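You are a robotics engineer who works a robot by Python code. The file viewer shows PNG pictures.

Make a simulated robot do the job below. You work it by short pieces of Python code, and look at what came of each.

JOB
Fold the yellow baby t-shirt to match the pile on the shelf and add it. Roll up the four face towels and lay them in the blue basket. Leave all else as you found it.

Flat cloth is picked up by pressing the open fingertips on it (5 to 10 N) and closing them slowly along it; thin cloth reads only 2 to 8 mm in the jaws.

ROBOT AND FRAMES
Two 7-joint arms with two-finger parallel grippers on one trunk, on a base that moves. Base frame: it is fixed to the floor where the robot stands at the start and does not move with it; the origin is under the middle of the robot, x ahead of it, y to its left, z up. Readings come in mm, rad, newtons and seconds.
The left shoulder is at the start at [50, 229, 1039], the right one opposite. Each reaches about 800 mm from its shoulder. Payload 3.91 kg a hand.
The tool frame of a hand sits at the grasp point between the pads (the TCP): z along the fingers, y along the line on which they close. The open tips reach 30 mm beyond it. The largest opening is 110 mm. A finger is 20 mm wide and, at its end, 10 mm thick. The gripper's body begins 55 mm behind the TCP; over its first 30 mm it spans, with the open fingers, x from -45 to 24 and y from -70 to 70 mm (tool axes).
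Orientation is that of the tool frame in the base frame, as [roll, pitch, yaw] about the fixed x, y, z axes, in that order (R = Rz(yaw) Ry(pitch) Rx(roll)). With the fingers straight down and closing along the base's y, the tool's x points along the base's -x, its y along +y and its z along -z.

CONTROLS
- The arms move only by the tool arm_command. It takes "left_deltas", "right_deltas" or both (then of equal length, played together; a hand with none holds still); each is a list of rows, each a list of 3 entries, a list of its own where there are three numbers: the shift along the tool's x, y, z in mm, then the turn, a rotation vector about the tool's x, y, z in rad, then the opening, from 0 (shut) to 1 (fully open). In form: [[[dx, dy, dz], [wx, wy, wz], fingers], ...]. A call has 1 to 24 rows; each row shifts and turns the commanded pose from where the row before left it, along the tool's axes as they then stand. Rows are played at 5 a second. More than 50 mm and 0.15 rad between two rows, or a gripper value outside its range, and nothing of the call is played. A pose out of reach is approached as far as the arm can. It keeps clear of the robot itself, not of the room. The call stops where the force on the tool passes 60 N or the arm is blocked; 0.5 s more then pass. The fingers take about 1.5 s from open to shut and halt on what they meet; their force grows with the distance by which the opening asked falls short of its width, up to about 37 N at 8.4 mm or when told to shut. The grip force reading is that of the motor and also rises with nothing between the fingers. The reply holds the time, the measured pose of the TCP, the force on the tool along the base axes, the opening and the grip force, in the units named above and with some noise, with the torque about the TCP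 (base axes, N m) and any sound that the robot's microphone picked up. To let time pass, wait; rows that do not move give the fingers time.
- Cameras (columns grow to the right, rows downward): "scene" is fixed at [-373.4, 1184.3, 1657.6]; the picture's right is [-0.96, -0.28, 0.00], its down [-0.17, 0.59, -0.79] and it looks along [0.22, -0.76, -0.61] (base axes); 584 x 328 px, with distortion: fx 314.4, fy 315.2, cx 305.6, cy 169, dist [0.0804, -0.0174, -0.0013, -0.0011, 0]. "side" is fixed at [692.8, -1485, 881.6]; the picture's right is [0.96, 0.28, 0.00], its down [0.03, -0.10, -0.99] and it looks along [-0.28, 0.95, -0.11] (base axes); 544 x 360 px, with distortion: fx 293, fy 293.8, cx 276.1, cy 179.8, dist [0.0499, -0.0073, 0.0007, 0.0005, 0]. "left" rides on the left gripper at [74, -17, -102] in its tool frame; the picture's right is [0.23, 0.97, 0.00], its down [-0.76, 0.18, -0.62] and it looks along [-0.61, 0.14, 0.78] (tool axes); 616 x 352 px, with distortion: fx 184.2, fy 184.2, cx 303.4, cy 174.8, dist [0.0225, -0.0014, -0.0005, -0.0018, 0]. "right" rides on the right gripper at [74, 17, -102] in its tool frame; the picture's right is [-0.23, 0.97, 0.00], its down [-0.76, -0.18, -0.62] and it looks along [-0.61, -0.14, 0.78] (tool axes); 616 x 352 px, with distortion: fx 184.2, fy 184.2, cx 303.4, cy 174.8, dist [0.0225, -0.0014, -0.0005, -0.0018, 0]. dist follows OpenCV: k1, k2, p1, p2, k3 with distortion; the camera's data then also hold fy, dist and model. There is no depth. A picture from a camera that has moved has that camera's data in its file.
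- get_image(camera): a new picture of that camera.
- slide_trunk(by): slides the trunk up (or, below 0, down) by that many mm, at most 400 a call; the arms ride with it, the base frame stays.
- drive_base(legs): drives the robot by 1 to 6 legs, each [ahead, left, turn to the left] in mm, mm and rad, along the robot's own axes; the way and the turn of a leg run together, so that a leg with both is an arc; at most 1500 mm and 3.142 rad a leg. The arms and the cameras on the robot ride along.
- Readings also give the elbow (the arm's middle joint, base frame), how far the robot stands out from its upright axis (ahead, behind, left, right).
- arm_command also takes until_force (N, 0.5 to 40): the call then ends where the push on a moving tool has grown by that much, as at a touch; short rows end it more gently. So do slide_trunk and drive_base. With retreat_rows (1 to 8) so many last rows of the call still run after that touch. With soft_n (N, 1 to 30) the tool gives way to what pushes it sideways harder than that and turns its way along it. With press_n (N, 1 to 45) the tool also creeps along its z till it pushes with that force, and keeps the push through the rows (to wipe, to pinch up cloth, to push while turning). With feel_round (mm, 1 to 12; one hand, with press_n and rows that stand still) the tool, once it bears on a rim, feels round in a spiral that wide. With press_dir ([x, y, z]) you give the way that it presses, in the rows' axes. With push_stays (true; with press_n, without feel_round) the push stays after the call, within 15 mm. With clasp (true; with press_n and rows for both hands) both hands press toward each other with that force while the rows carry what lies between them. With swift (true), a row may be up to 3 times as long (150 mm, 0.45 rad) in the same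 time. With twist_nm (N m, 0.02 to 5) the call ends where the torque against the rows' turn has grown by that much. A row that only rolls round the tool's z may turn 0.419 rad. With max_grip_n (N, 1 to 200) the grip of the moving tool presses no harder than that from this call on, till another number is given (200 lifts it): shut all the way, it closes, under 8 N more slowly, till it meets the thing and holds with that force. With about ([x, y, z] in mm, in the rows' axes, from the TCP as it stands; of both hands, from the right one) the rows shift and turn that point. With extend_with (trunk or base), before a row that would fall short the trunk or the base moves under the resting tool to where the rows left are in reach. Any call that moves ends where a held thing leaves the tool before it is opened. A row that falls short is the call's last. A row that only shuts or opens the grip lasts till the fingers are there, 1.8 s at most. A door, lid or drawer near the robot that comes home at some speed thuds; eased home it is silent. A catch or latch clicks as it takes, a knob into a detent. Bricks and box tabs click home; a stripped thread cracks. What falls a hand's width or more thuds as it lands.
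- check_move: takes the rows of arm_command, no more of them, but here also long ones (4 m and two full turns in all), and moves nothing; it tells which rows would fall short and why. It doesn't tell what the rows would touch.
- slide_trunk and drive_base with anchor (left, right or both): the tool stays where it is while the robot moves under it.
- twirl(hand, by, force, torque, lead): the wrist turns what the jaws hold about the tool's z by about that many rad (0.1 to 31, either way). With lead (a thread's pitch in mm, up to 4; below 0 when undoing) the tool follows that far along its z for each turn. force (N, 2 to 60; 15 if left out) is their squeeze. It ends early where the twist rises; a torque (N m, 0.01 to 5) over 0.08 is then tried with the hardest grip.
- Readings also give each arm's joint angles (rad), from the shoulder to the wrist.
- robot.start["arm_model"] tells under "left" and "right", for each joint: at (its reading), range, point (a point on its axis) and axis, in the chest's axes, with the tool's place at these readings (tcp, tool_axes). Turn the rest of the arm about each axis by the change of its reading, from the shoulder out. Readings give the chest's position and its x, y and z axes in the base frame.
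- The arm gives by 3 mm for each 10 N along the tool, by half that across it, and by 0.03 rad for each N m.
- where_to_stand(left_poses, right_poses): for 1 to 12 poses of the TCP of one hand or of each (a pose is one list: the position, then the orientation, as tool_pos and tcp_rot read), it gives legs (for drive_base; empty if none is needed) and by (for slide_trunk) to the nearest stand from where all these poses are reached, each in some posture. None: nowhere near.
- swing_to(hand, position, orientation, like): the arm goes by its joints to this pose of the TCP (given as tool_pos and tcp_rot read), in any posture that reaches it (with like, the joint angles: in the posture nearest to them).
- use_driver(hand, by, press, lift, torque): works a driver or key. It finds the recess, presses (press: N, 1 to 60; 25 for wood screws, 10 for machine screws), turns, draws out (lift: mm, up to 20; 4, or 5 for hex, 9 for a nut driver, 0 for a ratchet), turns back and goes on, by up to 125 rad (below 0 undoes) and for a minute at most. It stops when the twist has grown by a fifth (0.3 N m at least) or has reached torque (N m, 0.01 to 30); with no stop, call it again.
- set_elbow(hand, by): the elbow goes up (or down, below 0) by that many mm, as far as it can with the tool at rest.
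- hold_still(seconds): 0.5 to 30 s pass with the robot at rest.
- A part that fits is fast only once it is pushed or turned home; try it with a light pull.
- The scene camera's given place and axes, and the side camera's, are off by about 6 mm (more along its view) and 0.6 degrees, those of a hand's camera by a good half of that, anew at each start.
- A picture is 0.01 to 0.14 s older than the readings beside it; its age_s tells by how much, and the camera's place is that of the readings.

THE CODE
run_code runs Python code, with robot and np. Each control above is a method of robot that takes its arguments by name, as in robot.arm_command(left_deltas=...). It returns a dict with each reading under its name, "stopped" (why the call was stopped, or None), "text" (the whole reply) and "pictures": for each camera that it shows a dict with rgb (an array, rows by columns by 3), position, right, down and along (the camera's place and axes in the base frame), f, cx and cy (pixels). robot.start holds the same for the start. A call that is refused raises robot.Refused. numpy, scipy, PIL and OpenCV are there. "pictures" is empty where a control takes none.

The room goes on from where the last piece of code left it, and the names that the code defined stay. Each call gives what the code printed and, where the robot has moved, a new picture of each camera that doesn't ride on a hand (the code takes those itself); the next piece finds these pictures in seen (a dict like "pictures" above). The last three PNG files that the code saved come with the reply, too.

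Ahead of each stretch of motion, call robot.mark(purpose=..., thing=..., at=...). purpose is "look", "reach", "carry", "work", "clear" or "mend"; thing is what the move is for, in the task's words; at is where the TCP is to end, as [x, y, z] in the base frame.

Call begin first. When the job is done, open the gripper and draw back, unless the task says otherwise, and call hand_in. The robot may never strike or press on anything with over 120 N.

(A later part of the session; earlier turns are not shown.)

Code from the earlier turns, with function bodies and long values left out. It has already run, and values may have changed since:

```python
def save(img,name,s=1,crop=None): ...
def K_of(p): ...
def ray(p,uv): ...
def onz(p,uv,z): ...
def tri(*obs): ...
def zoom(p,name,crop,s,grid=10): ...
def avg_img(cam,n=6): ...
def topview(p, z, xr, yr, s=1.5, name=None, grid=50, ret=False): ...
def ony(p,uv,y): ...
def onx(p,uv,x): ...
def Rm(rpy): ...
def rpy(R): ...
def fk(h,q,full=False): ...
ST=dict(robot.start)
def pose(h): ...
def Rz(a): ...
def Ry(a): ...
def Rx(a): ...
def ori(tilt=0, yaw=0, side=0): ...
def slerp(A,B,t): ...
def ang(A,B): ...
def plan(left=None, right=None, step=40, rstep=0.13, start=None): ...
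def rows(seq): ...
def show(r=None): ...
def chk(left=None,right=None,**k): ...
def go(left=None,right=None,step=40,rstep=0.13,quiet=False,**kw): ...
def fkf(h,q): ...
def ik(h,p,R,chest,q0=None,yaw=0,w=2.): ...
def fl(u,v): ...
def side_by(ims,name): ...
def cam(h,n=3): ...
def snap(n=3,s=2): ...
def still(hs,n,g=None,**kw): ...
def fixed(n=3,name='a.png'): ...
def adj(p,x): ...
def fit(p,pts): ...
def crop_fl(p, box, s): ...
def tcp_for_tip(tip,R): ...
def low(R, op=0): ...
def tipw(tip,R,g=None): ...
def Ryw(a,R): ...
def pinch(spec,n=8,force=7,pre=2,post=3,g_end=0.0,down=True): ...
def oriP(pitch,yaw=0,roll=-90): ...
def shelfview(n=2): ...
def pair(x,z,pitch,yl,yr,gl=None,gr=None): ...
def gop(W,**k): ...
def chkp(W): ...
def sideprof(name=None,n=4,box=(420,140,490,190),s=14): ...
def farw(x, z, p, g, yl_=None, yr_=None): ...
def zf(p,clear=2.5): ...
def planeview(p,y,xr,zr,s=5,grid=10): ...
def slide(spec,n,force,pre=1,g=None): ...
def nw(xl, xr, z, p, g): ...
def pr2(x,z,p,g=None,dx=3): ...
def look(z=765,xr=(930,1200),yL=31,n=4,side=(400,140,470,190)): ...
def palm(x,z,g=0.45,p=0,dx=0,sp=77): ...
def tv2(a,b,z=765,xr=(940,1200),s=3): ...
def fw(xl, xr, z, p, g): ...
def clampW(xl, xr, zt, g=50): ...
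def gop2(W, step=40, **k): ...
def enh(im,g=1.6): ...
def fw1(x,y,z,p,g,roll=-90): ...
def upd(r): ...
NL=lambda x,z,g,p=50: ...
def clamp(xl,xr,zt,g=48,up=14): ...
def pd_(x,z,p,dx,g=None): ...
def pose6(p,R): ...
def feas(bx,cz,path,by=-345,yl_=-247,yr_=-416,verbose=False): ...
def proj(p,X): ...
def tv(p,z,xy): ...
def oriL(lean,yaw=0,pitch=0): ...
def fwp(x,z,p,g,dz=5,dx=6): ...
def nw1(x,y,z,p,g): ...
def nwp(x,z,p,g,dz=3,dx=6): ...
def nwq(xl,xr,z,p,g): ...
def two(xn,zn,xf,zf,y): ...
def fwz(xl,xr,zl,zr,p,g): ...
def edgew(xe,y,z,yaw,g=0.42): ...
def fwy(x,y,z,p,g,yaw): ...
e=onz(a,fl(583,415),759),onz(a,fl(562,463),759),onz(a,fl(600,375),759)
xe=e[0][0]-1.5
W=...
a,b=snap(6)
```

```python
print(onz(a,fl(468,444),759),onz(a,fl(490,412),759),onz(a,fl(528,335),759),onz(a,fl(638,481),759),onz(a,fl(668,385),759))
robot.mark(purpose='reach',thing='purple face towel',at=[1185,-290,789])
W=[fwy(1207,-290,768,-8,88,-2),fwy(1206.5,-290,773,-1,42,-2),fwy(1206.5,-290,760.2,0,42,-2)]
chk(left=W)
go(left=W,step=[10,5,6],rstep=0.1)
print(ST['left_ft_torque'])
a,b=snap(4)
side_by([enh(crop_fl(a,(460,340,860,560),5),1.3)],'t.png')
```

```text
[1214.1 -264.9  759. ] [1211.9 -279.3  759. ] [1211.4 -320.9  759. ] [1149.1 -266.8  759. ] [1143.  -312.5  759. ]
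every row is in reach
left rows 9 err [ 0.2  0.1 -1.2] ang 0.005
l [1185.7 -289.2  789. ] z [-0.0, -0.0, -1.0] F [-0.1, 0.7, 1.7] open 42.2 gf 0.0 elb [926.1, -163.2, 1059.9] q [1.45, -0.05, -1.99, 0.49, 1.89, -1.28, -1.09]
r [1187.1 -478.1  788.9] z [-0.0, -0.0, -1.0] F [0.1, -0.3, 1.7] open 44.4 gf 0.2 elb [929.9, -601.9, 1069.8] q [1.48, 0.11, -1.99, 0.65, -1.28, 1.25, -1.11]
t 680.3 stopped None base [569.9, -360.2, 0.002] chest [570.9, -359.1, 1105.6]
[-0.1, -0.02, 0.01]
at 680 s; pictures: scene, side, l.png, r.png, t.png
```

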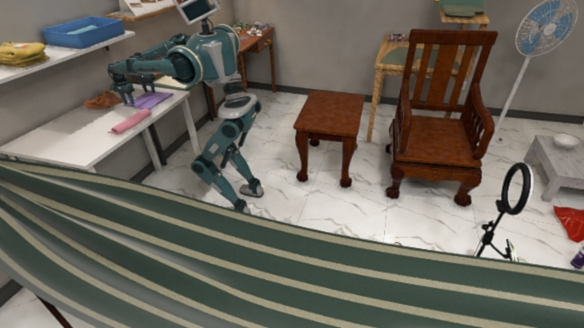

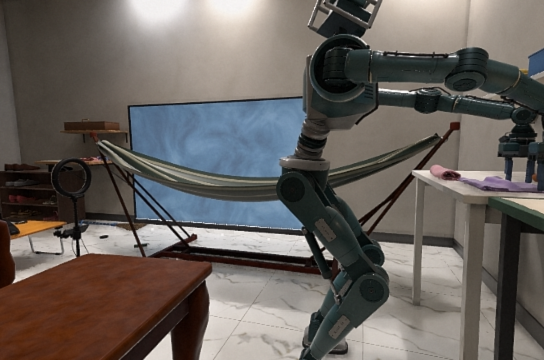

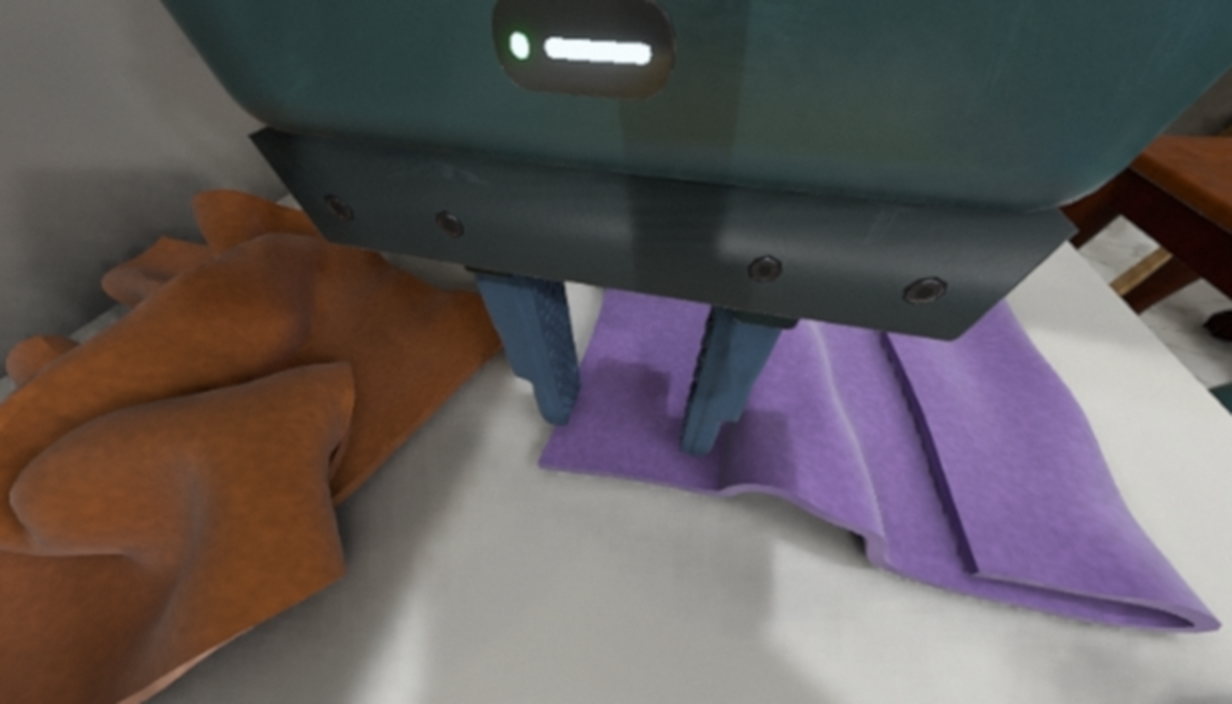

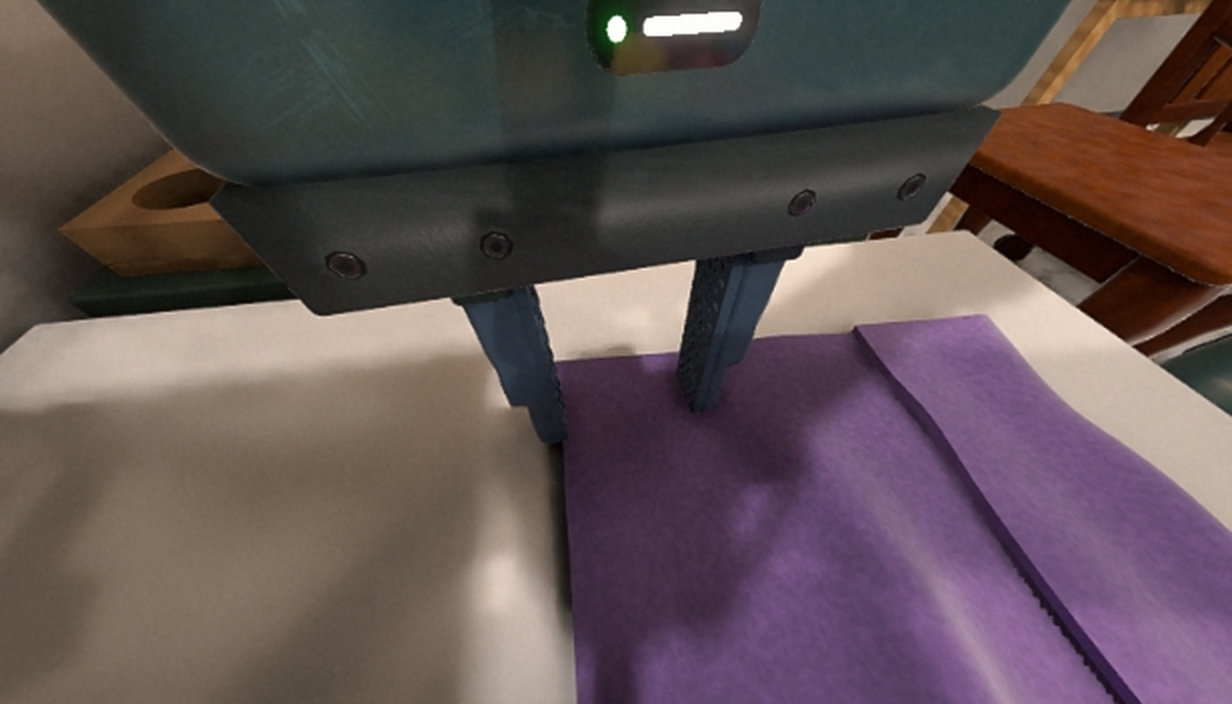

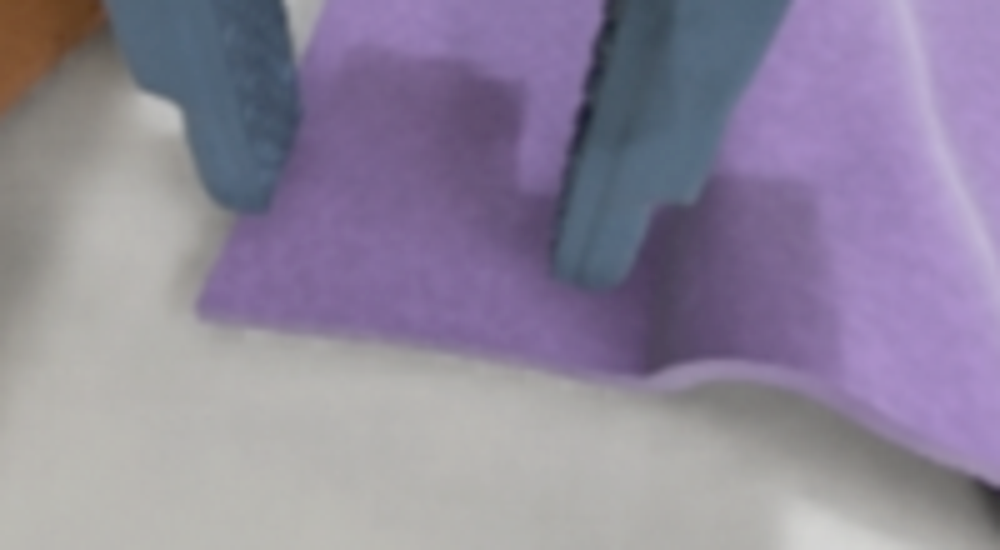

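```python
robot.mark(purpose='work',thing='purple face towel',at=[1186,-289,788])
pinch({'left':0,'right':0},n=5,force=7)
a,b=snap(3)
```

```text
l [1185.  -289.6  787.4] z [-0.0, 0.0, -1.0] F [-0.9, 0.7, 6.4] open 4.4 gf 24.3 elb [925.9, -163.1, 1059.1] q [1.44, -0.05, -1.98, 0.49, 1.87, -1.28, -1.08]
r [1187.7 -478.   787.8] z [-0.01, 0.0, -1.0] F [0.9, 0.1, 8.2] open 4.6 gf 37.0 elb [930.0, -599.0, 1067.0] q [1.47, 0.1, -1.98, 0.62, -1.27, 1.26, -1.13]
t 688.6 stopped None base [570.0, -360.2, 0.002] chest [570.2, -358.9, 1105.6]
at 689 s; pictures: scene, side, l.png, r.png
```

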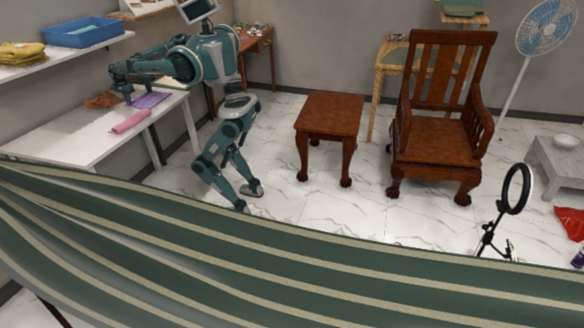

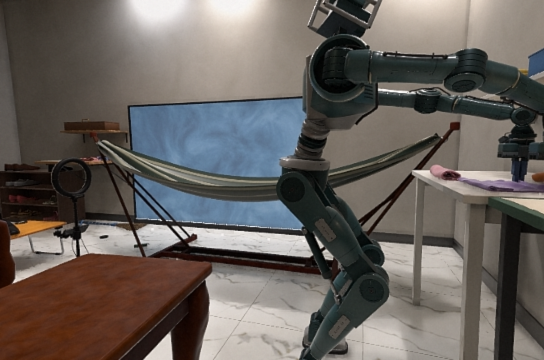

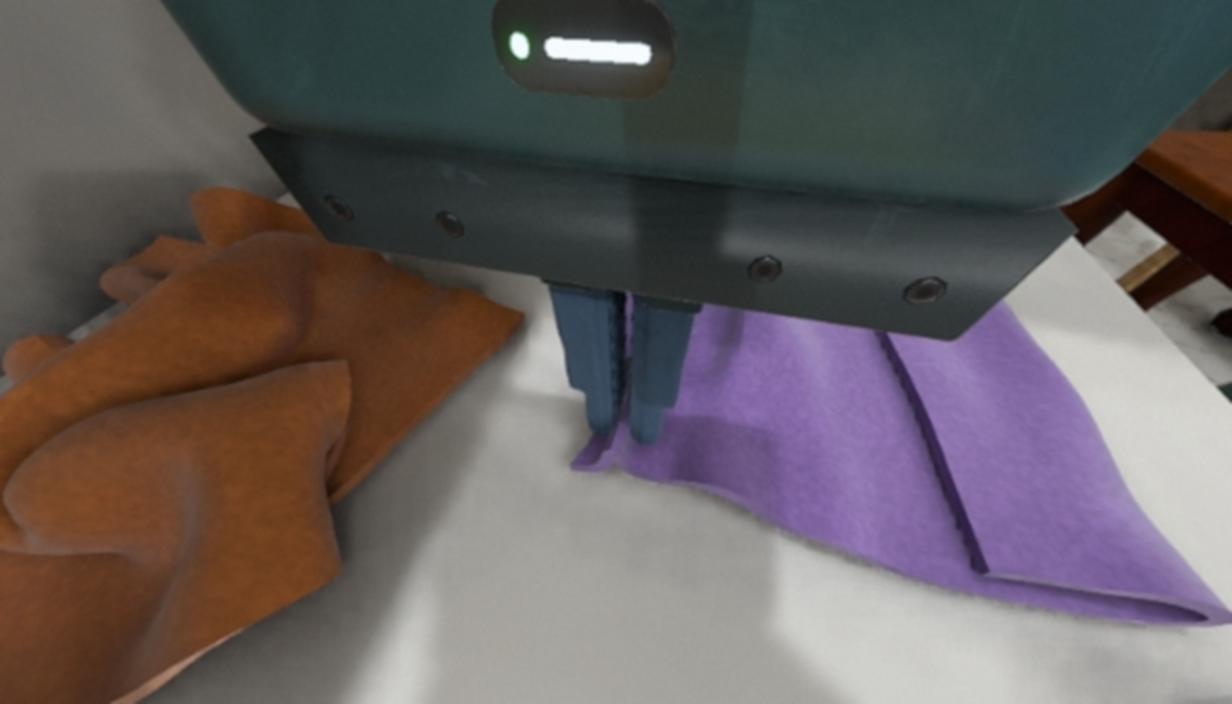

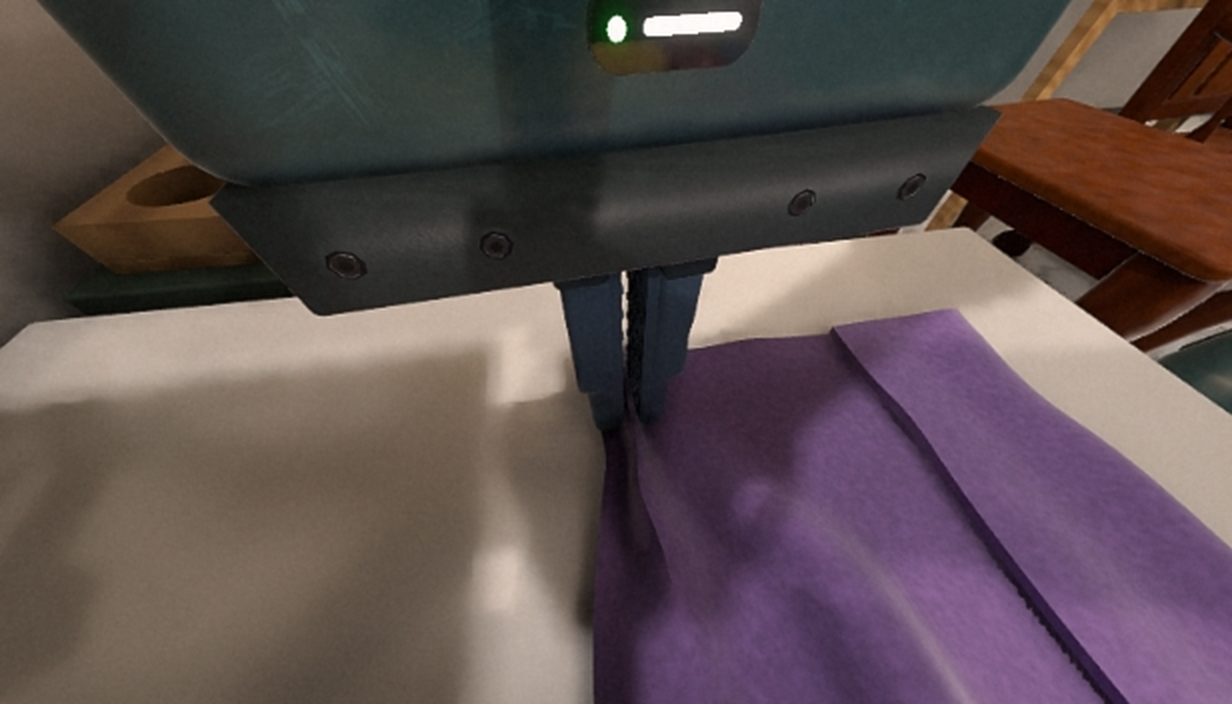

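```python
yl,yr=-290,-478
robot.mark(purpose='work',thing='purple face towel',at=[1161,-290,1034])
W=[pr2(1178,800,8,0,dx=5),pr2(1160,880,26,0,dx=6),pr2(1162,960,46,0,dx=6),pr2(1185,1016,54,0,dx=6)]
chkp(W)
gop(W,step=[15,22,22,18])
a,b=snap(3);S,D=fixed()
```

```text
every row is in reach
left rows 15 err [ 1.2  0.9 -2.3] ang 0.004
right rows 15 err [-0.9  1.2 -4.6] ang 0.006
l [1161.9 -289.1 1031.3] z [0.81, -0.0, -0.59] F [0.2, 0.8, 0.6] open 4.2 gf 22.7 elb [879.1, -40.0, 1252.9] q [2.12, 0.34, -2.14, 1.76, 0.99, -1.0, 0.12]
r [1165.8 -476.8 1029. ] z [0.81, -0.0, -0.59] F [0.3, 0.4, -0.3] open 4.4 gf 37.1 elb [869.1, -722.0, 1238.1] q [2.1, 0.5, -2.13, 1.81, -2.2, 1.0, 0.04]
t 692.1 stopped None base [569.9, -360.2, 0.002] chest [571.3, -359.3, 1106.1]
at 693 s; pictures: scene, side, l.png, r.png, a.png
```

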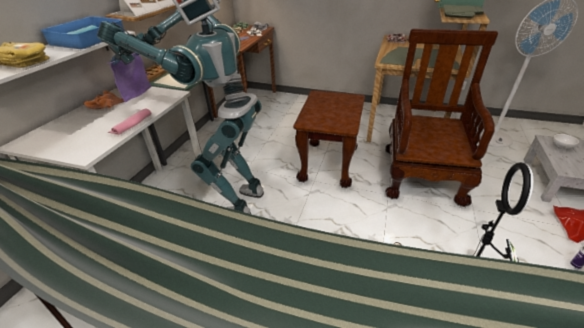

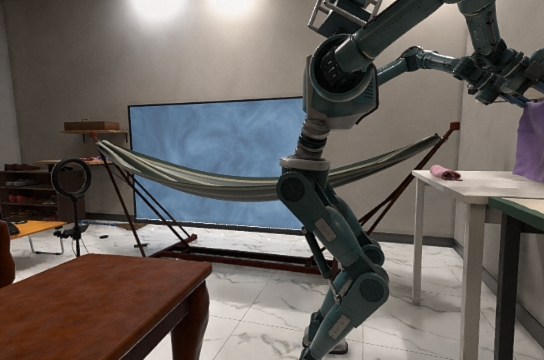

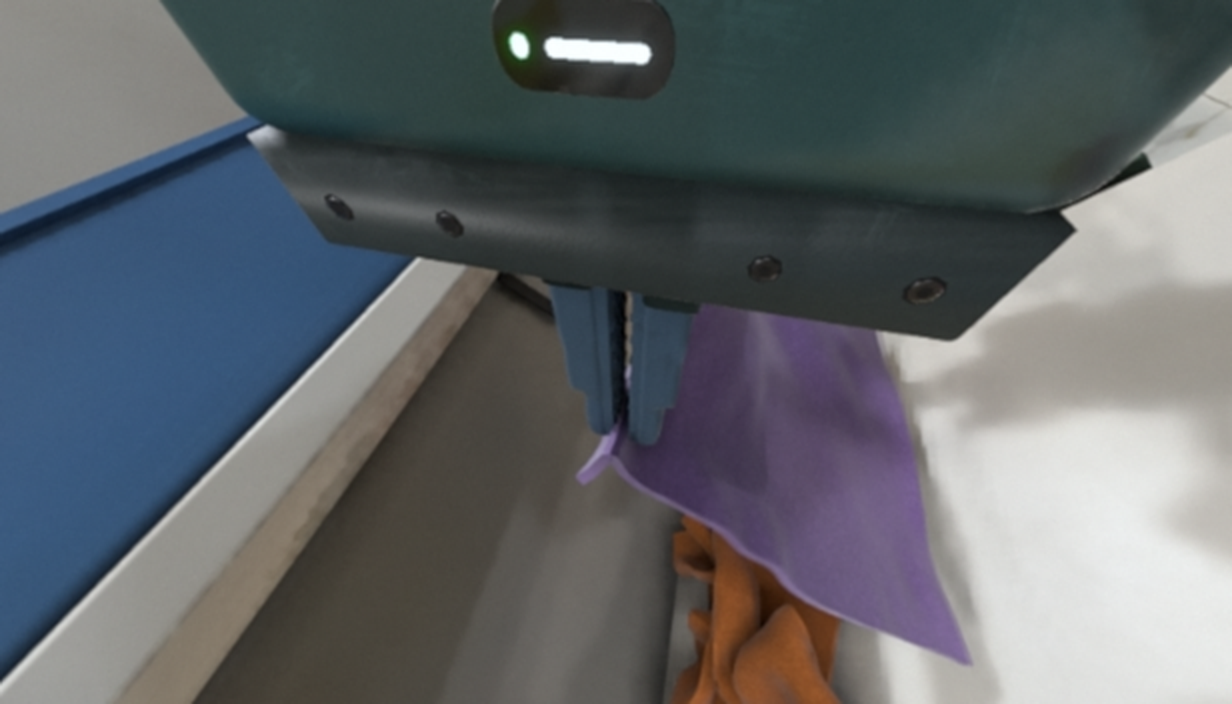

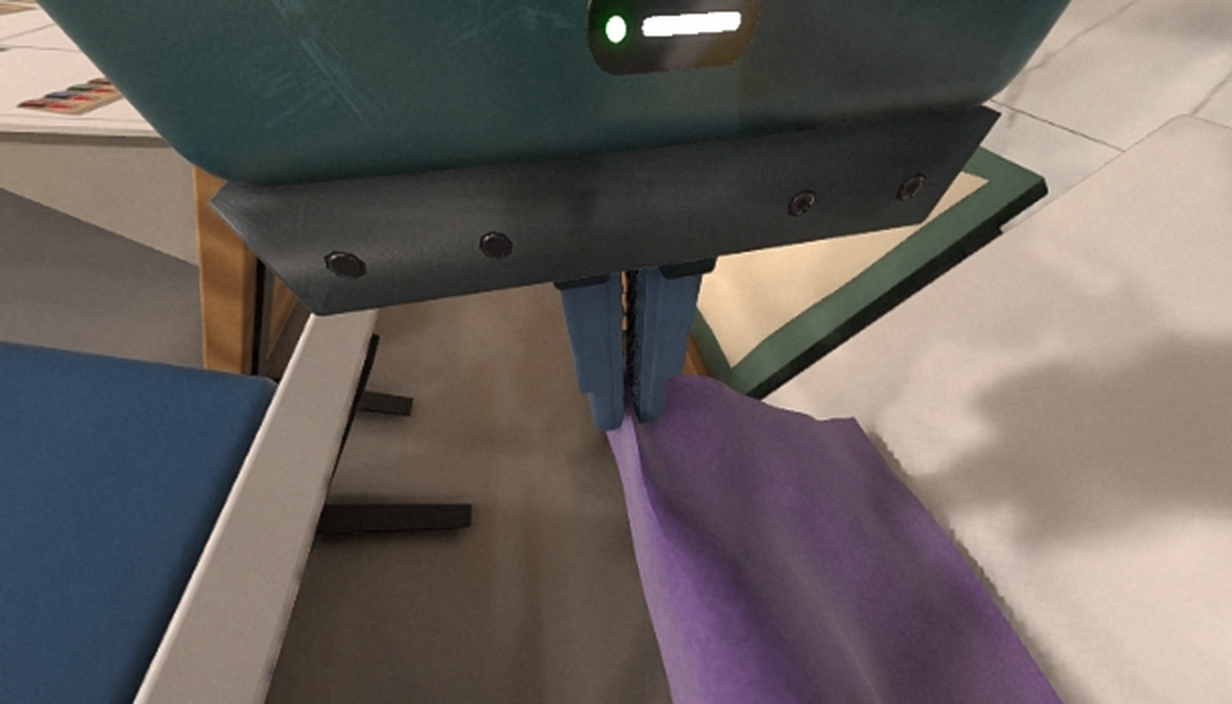

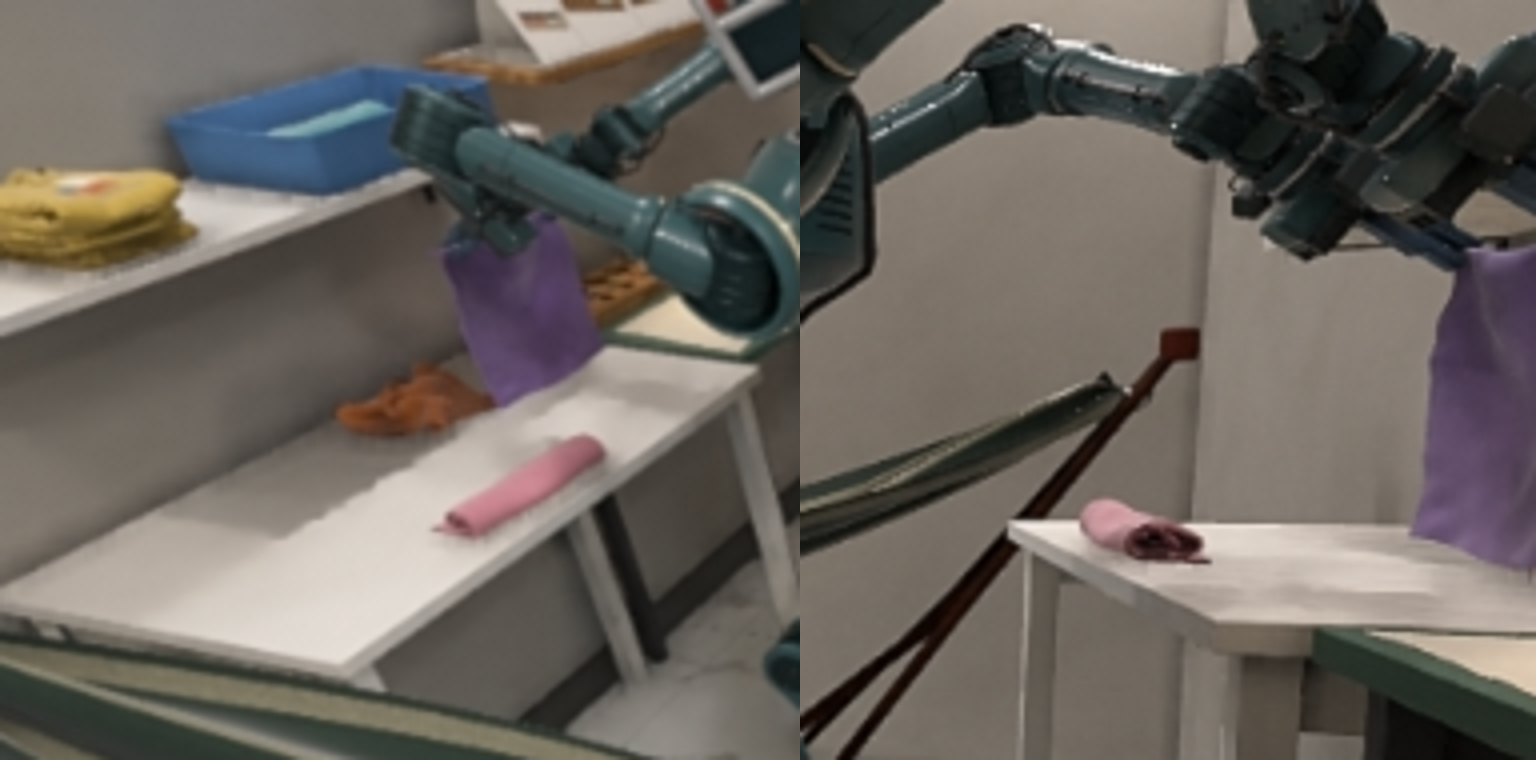

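```python
print(tri((a,fl(970,663)),(D,((1412-800)/4+360-0.5,533/4+40-0.5))), tri((a,fl(970,663)),(S,(499/4-0.5,406/4-0.5))), tri((b,fl(856,418)),(S,(602/4-0.5,343/4-0.5))))
W=[pr2(1198,1005,54,0,6),pr2(1181,976,54,0,6),pr2(1140,931,50,0,6),pr2(1075,874,42,0,6),pr2(1010,824,28,0,6),pr2(962,789,10,0,6),pr2(972,788,-15,0,6),pr2(988,782,-35,0,6),pr2(1000,773,-46,0,6)]
chkp(W)
```

```text
(array([1177.8, -259.3,  791.9]), [6.5, 6.5]) (array([1191.1, -250.5,  767.2]), [14.6, 14.6]) (array([1194.7, -493.1,  772.1]), [14.4, 14.4])
every row is in reach
at 693 s; pictures: scene, side
```

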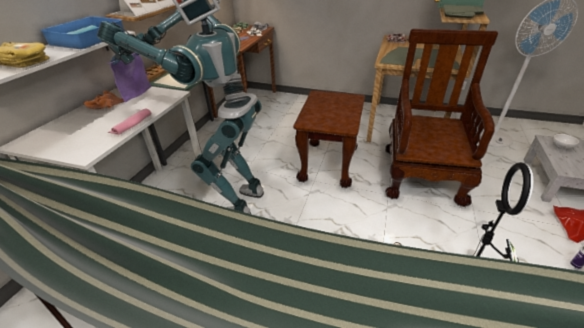

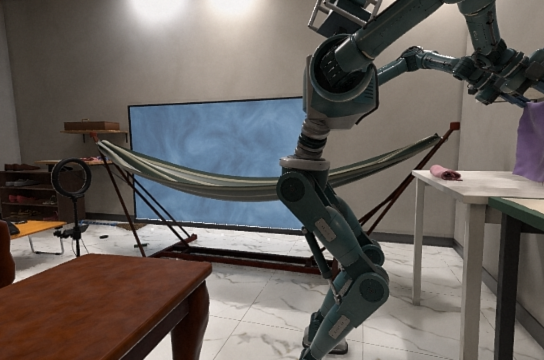

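```python
robot.mark(purpose='work',thing='purple face towel',at=[957,-290,819])
gop(W[:6],step=[12,12,15,20,20,16],rstep=0.12)
a,b=snap(3)
```

```text
left rows 22 err [-1.  -0.1 -0.5] ang 0.007
right rows 22 err [ 0.4 -1.  -0.1] ang 0.002
l [ 955.8 -290.1  818. ] z [0.17, 0.0, -0.99] F [0.5, 1.1, 1.2] open 4.2 gf 22.8 elb [910.9, -38.1, 1168.0] q [1.82, 0.35, -2.18, 2.02, 1.36, -1.01, 0.13]
r [ 963.2 -479.   818.4] z [0.17, 0.0, -0.99] F [-0.1, 0.0, 0.0] open 4.4 gf 36.6 elb [890.0, -739.2, 1152.1] q [1.78, 0.56, -2.16, 2.08, -1.85, 1.06, 0.01]
t 698.3 stopped None base [570.0, -360.2, 0.002] chest [571.4, -359.2, 1107.0]
at 698 s; pictures: scene, side, l.png, r.png
```

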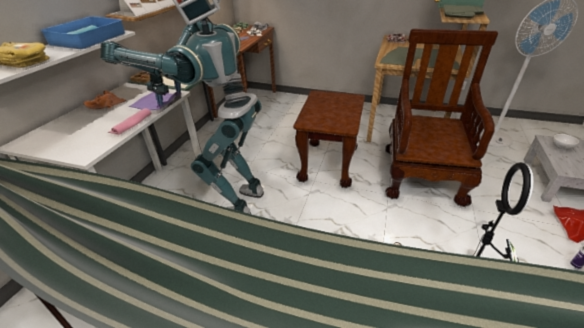

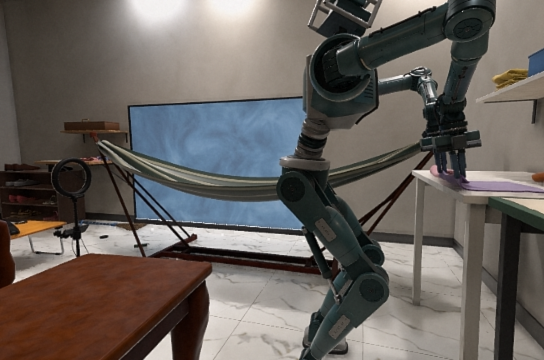

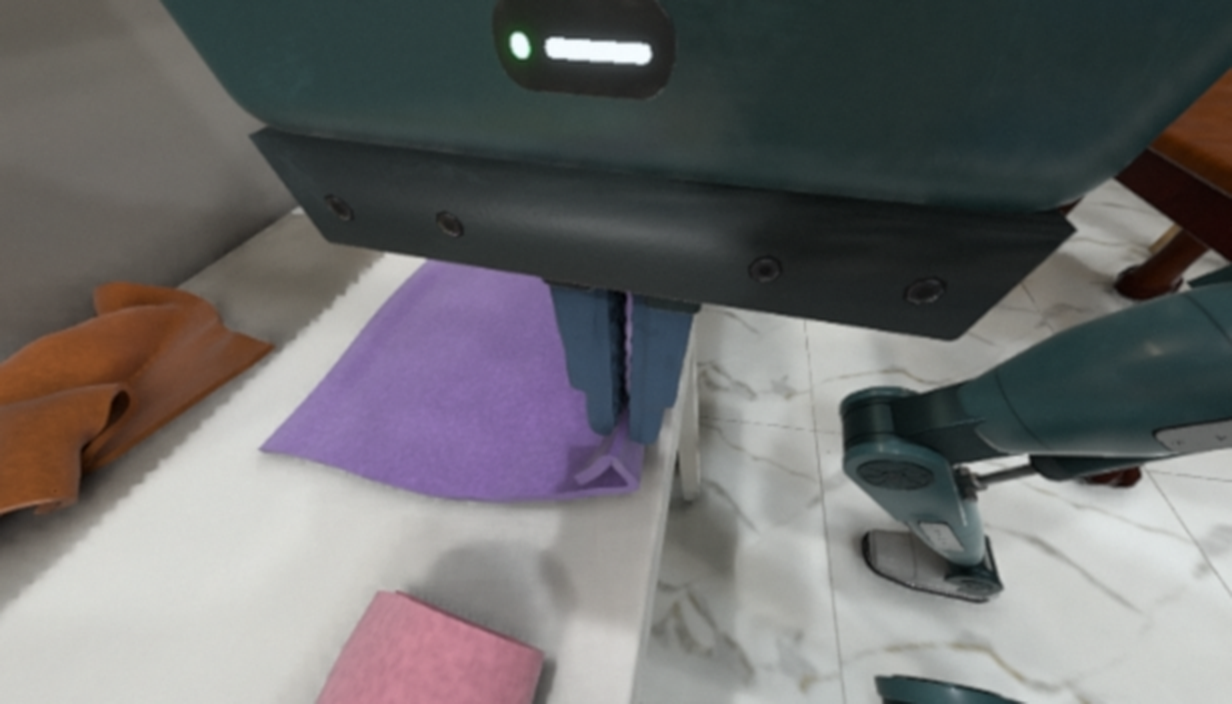

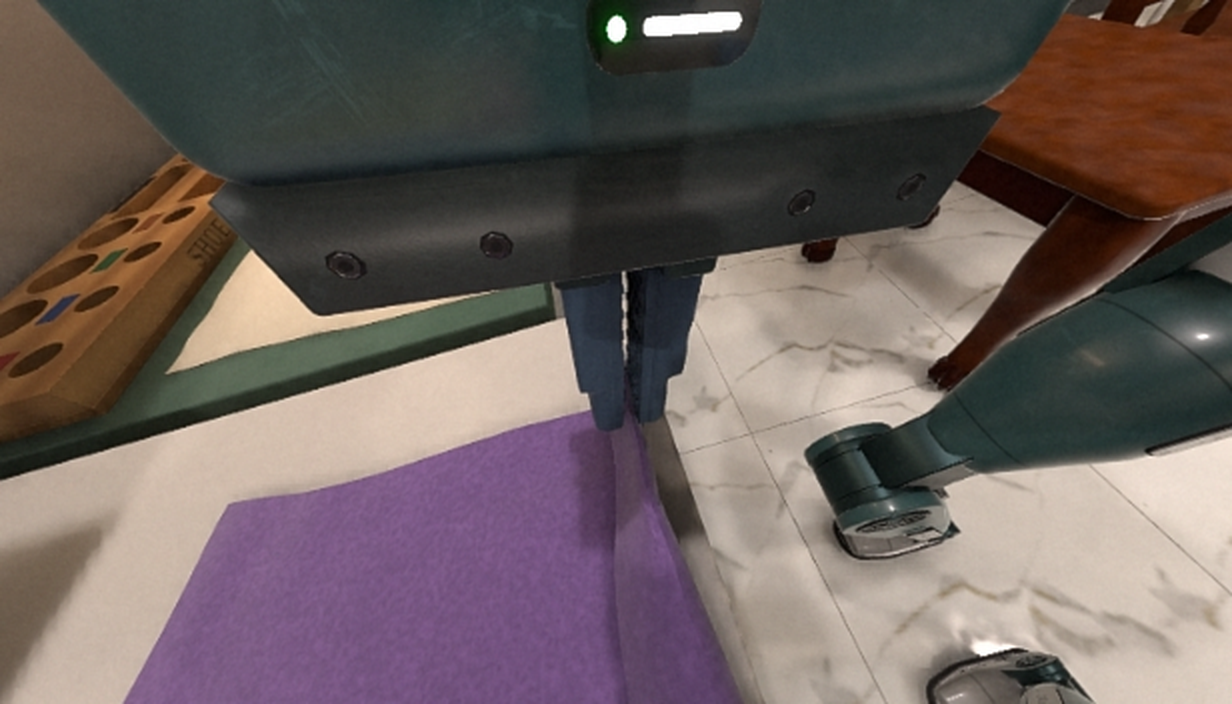

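```python
print(onz(a,fl(261,448),758),onz(b,fl(228,504),758))
robot.mark(purpose='work',thing='purple face towel',at=[1022,-290,794])
Wr=[fw(1005,1011,768.5,-46,0),fw(1010,1016,768,-46,0),fw(1012,1018,768.5,-43,16),fw(1029,1035,772,-32,18),fw(1033,1039,795,-18,34)]
yr=-459
Wh=[fw(1005,1012,800,0,48)]
chkp(W[6:]+Wr+Wh)
gop(W[6:]+Wr[:2],step=[10,10,10,6,5],rstep=0.145,quiet=True)
robot.mark(purpose='clear',thing='purple face towel',at=[981,-290,830])
gop(Wr[2:]+Wh,step=[3,9,15,20],rstep=0.145)
a,b=snap(3)
```

```text
[1171.7 -260.3  758. ] [1180.9 -507.8  758. ]
every row is in reach
left rows 9 err [-0.2  0.  -0.2] ang 0.006
right rows 9 err [ 0.   0.  -0.1] ang 0.008
l [ 980.8 -290.   829.8] z [0.0, 0.0, -1.0] F [0.8, 0.4, 1.3] open 48.2 gf 0.0 elb [911.1, -41.1, 1173.1] q [1.83, 0.34, -2.17, 1.83, 1.7, -1.03, -0.19]
r [ 988.  -459.   829.9] z [0.01, -0.0, -1.0] F [-0.2, -0.3, 0.3] open 48.4 gf 0.0 elb [902.0, -710.9, 1159.9] q [1.8, 0.46, -2.13, 1.86, -1.5, 1.08, -0.24]
t 703.5 stopped None base [569.9, -360.2, 0.002] chest [571.3, -359.3, 1106.5]
at 703 s; pictures: scene, side, l.png, r.png
```

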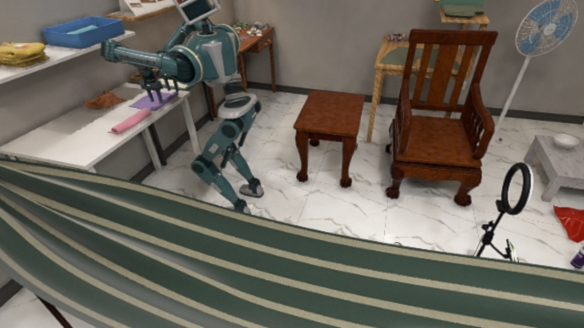

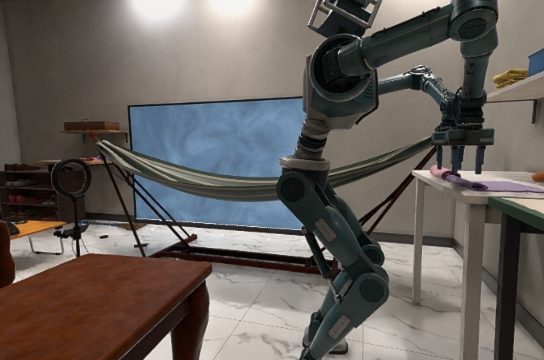

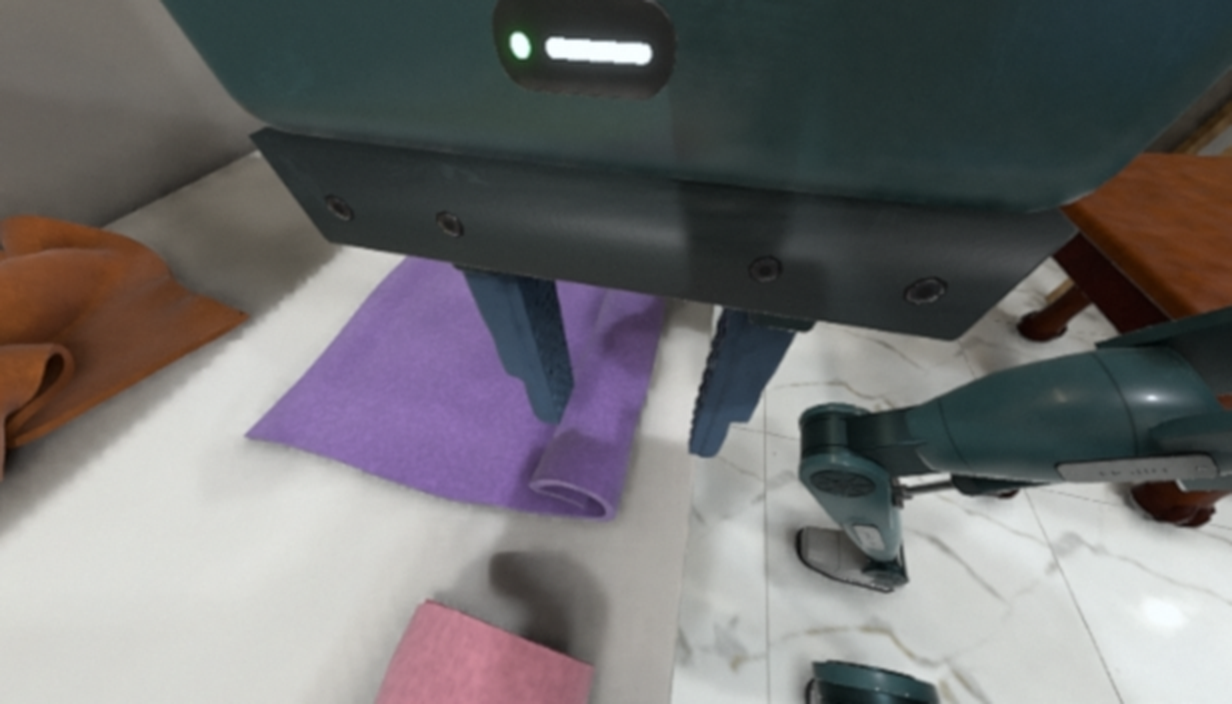

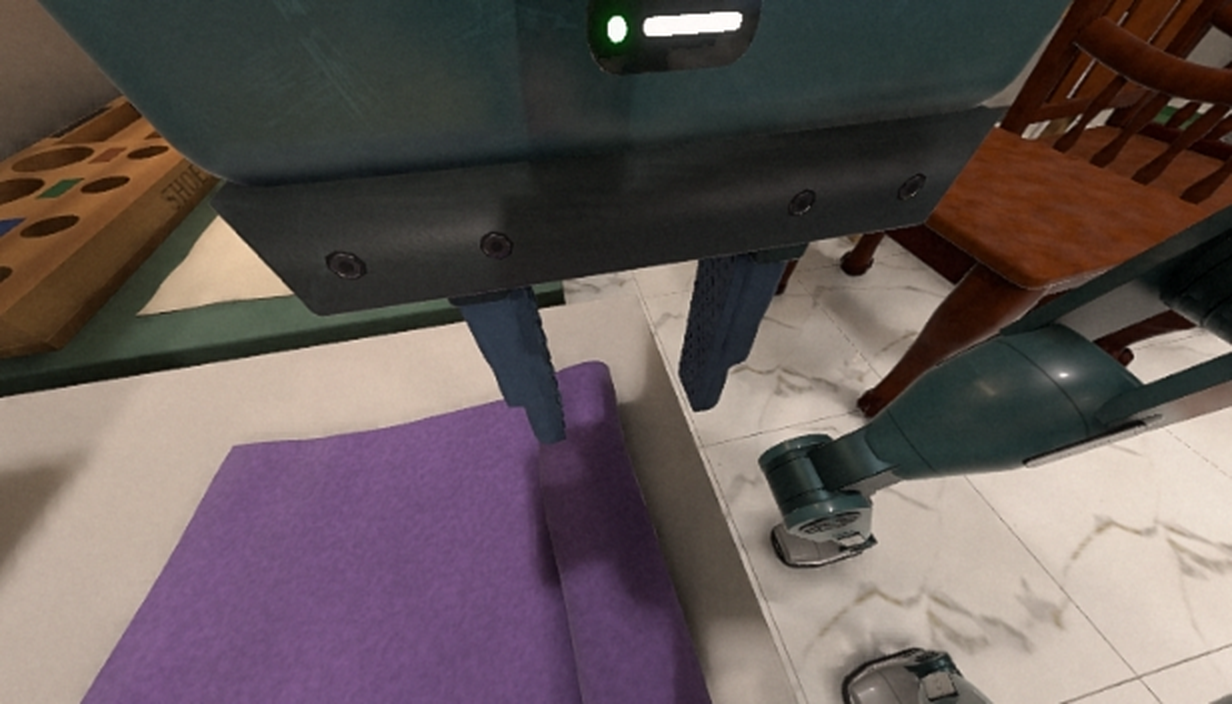

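```python
def tops(a,b,z=763,xr=(930,1200)):
    side_by([enh(topview(a,z,xr,(-400,-230),s=4,grid=10),1.2),enh(topview(b,z,xr,(-530,-360),s=4,grid=10),1.7)],'t.png')
tops(a,b,763,(930,1100))
print('L back',onz(a,fl(634,425),762),onz(a,fl(612,512),762),onz(a,fl(660,320),762),'front',onz(a,fl(531,485),765),onz(a,fl(557,428),765))
print('R back',onz(b,fl(622,425),762),onz(b,fl(650,520),762),onz(b,fl(706,700),762),'front',onz(b,fl(541,460),765),onz(b,fl(560,590),765))
```

```text
L back [ 980.6 -305.9  762. ] [ 981.4 -262.9  762. ] [ 979.9 -381.1  762. ] front [1019.2 -265.2  765. ] [1017.2 -294.3  765. ]
R back [ 988.  -469.8  762. ] [ 986.7 -422.7  762. ] [ 984.2 -364.9  762. ] front [1029.7 -459.5  765. ] [1027.4 -406.2  765. ]
at 703 s; pictures: t.png
```

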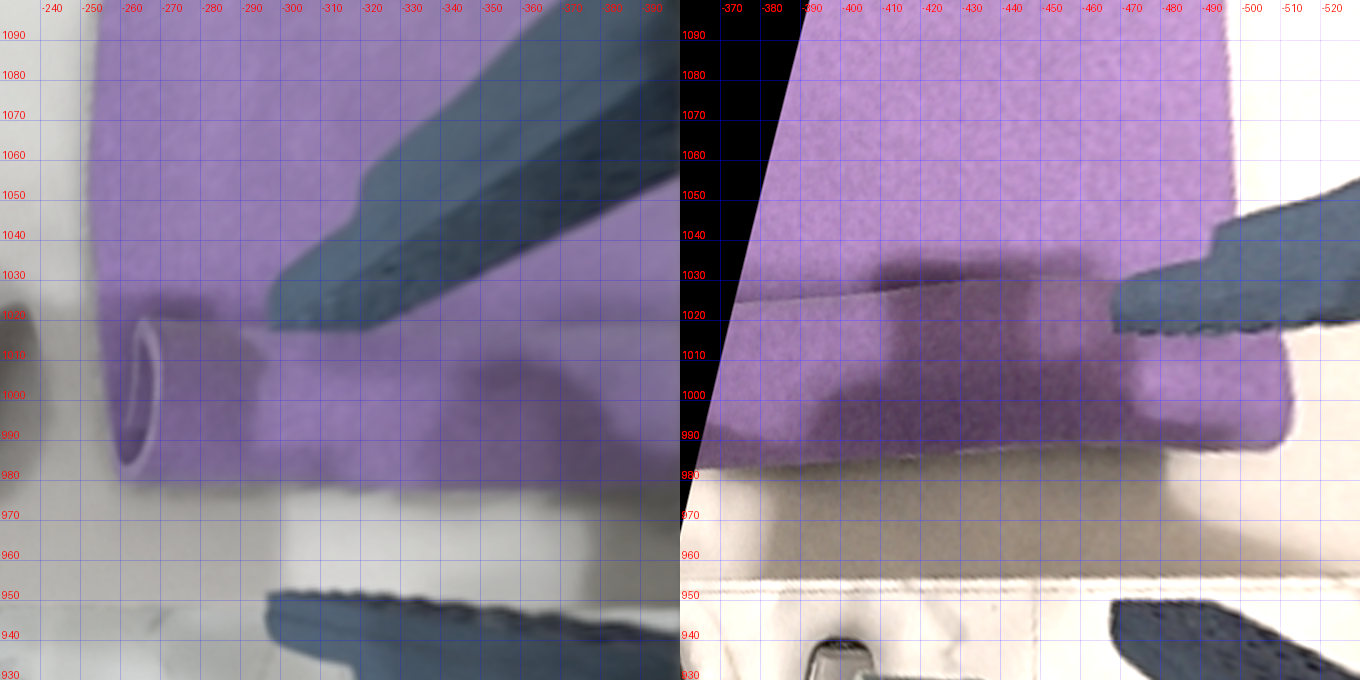

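```python
robot.mark(purpose='reach',thing='purple face towel',at=[930,-290,792])
ok=clamp(1006,1014,765);print(ok)
a,b=snap(3)
```

```text
clamp err [0.4 0.5]
l [ 929.4 -289.8  790. ] z [0.74, 0.0, -0.67] F [0.0, 0.7, 1.3] open 7.0 gf 20.2 elb [924.9, -75.0, 1077.0] q [1.52, 0.22, -2.32, 2.25, 0.36, -1.61, 0.8]
r [ 937.5 -459.6  789.7] z [0.74, -0.0, -0.67] F [0.1, 0.5, -0.5] open 6.8 gf 18.9 elb [926.1, -649.2, 1111.1] q [1.64, 0.24, -2.46, 2.29, -2.81, 1.52, 0.9]
t 707.8 stopped None base [569.9, -360.2, 0.002] chest [571.2, -359.2, 1106.4]
True
at 708 s; pictures: scene, side, l.png, r.png
```

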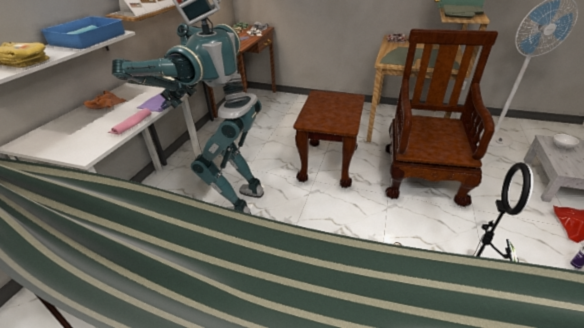

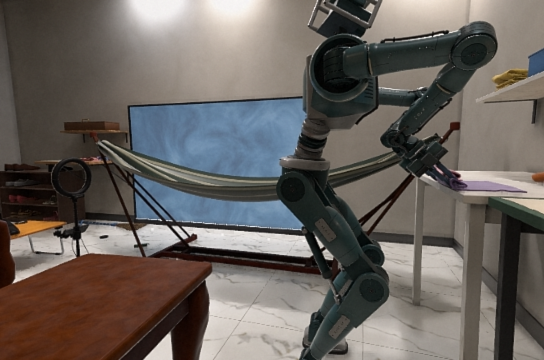

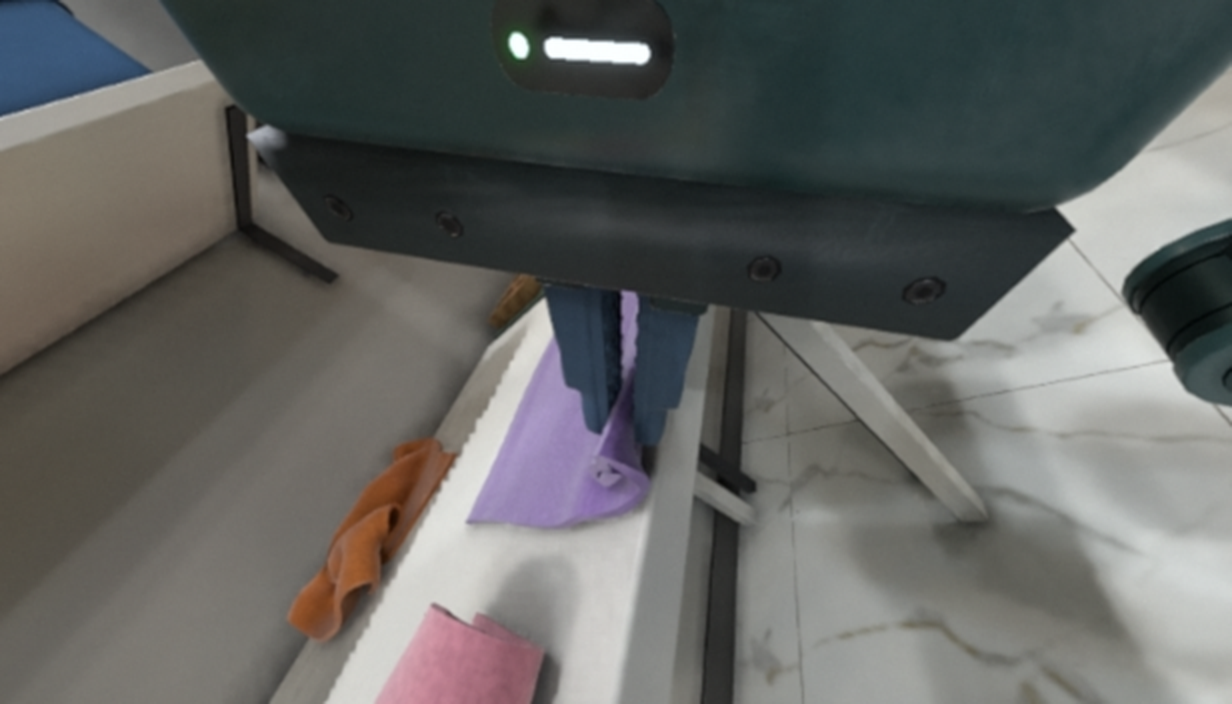

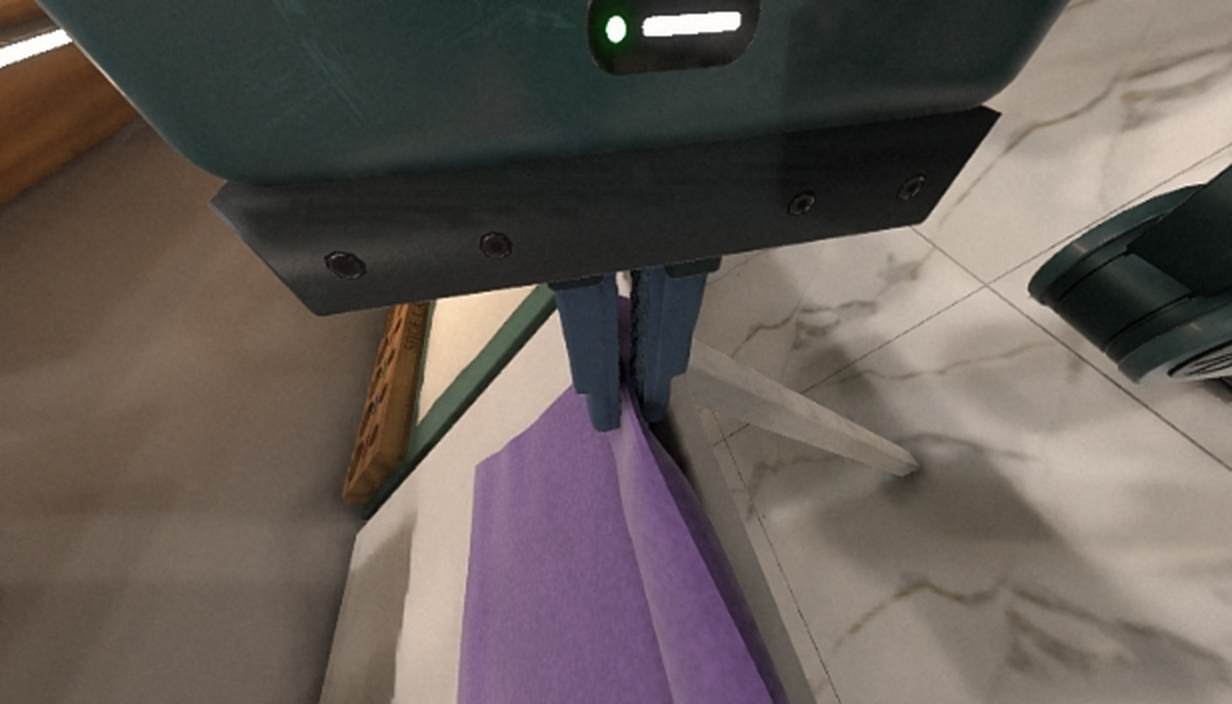

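```python
def turn(arc,rel,dx=8,thing='purple face towel',steps=(10,10,10,10,4,9,15,20)):
    W=[pr2(x,z,p,0,dx) for x,z,p in arc]+[fw(*r) for r in rel]
    robot.mark(purpose='work',thing=thing,at=[float(v) for v in W[len(arc)-1][0][0]])
    gop(W[:len(arc)],step=list(steps[:len(arc)]),rstep=0.145,quiet=True)
    robot.mark(purpose='clear',thing=thing,at=[float(v) for v in W[-1][0][0]])
    gop(W[len(arc):],step=list(steps[len(arc):]),rstep=0.145)
A1=[(961,778,24),(970,782,0),(979,780,-24),(985,775,-46)];R1=[(991,999,771,-42,17),(1015,1023,771,-28,19),(1023,1031,792,-16,32),(1000,1008,803,0,48)]
A2=[(961,780,24),(970,784,0),(979,782,-24),(986,776,-46)];R2=[(992,1001,772,-42,19),(1019,1028,771,-28,21),(1028,1036,794,-16,34),(1002,1010,808,0,52)]
A3=[(962,782,24),(974,787,0),(987,785,-24),(999,777,-47)];R3=[(1005,1010,772,-43,21),(1034,1039,769,-30,23),(1046,1051,794,-15,38),(1020,1027,811,0,52)]
turn(A1,R1)
a,b=snap(3);tops(a,b,765,(930,1130))
```

```text
left rows 8 err [ 0.4 -0.3  0. ] ang 0.005
right rows 8 err [ 0.3  0.1 -0.2] ang 0.003
l [ 976.4 -290.3  833. ] z [0.0, 0.0, -1.0] F [0.3, 0.8, 1.3] open 48.0 gf 0.0 elb [910.0, -25.0, 1149.0] q [1.75, 0.4, -2.05, 1.85, 1.62, -1.13, -0.17]
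r [ 984.3 -458.9  832.8] z [0.0, -0.0, -1.0] F [-0.1, -0.1, -0.2] open 47.7 gf 0.1 elb [900.9, -708.2, 1168.1] q [1.83, 0.45, -2.16, 1.87, -1.48, 1.06, -0.24]
t 712.9 stopped None base [570.0, -360.2, 0.002] chest [571.4, -359.3, 1106.1]
at 713 s; pictures: scene, side, l.png, r.png, t.png
```

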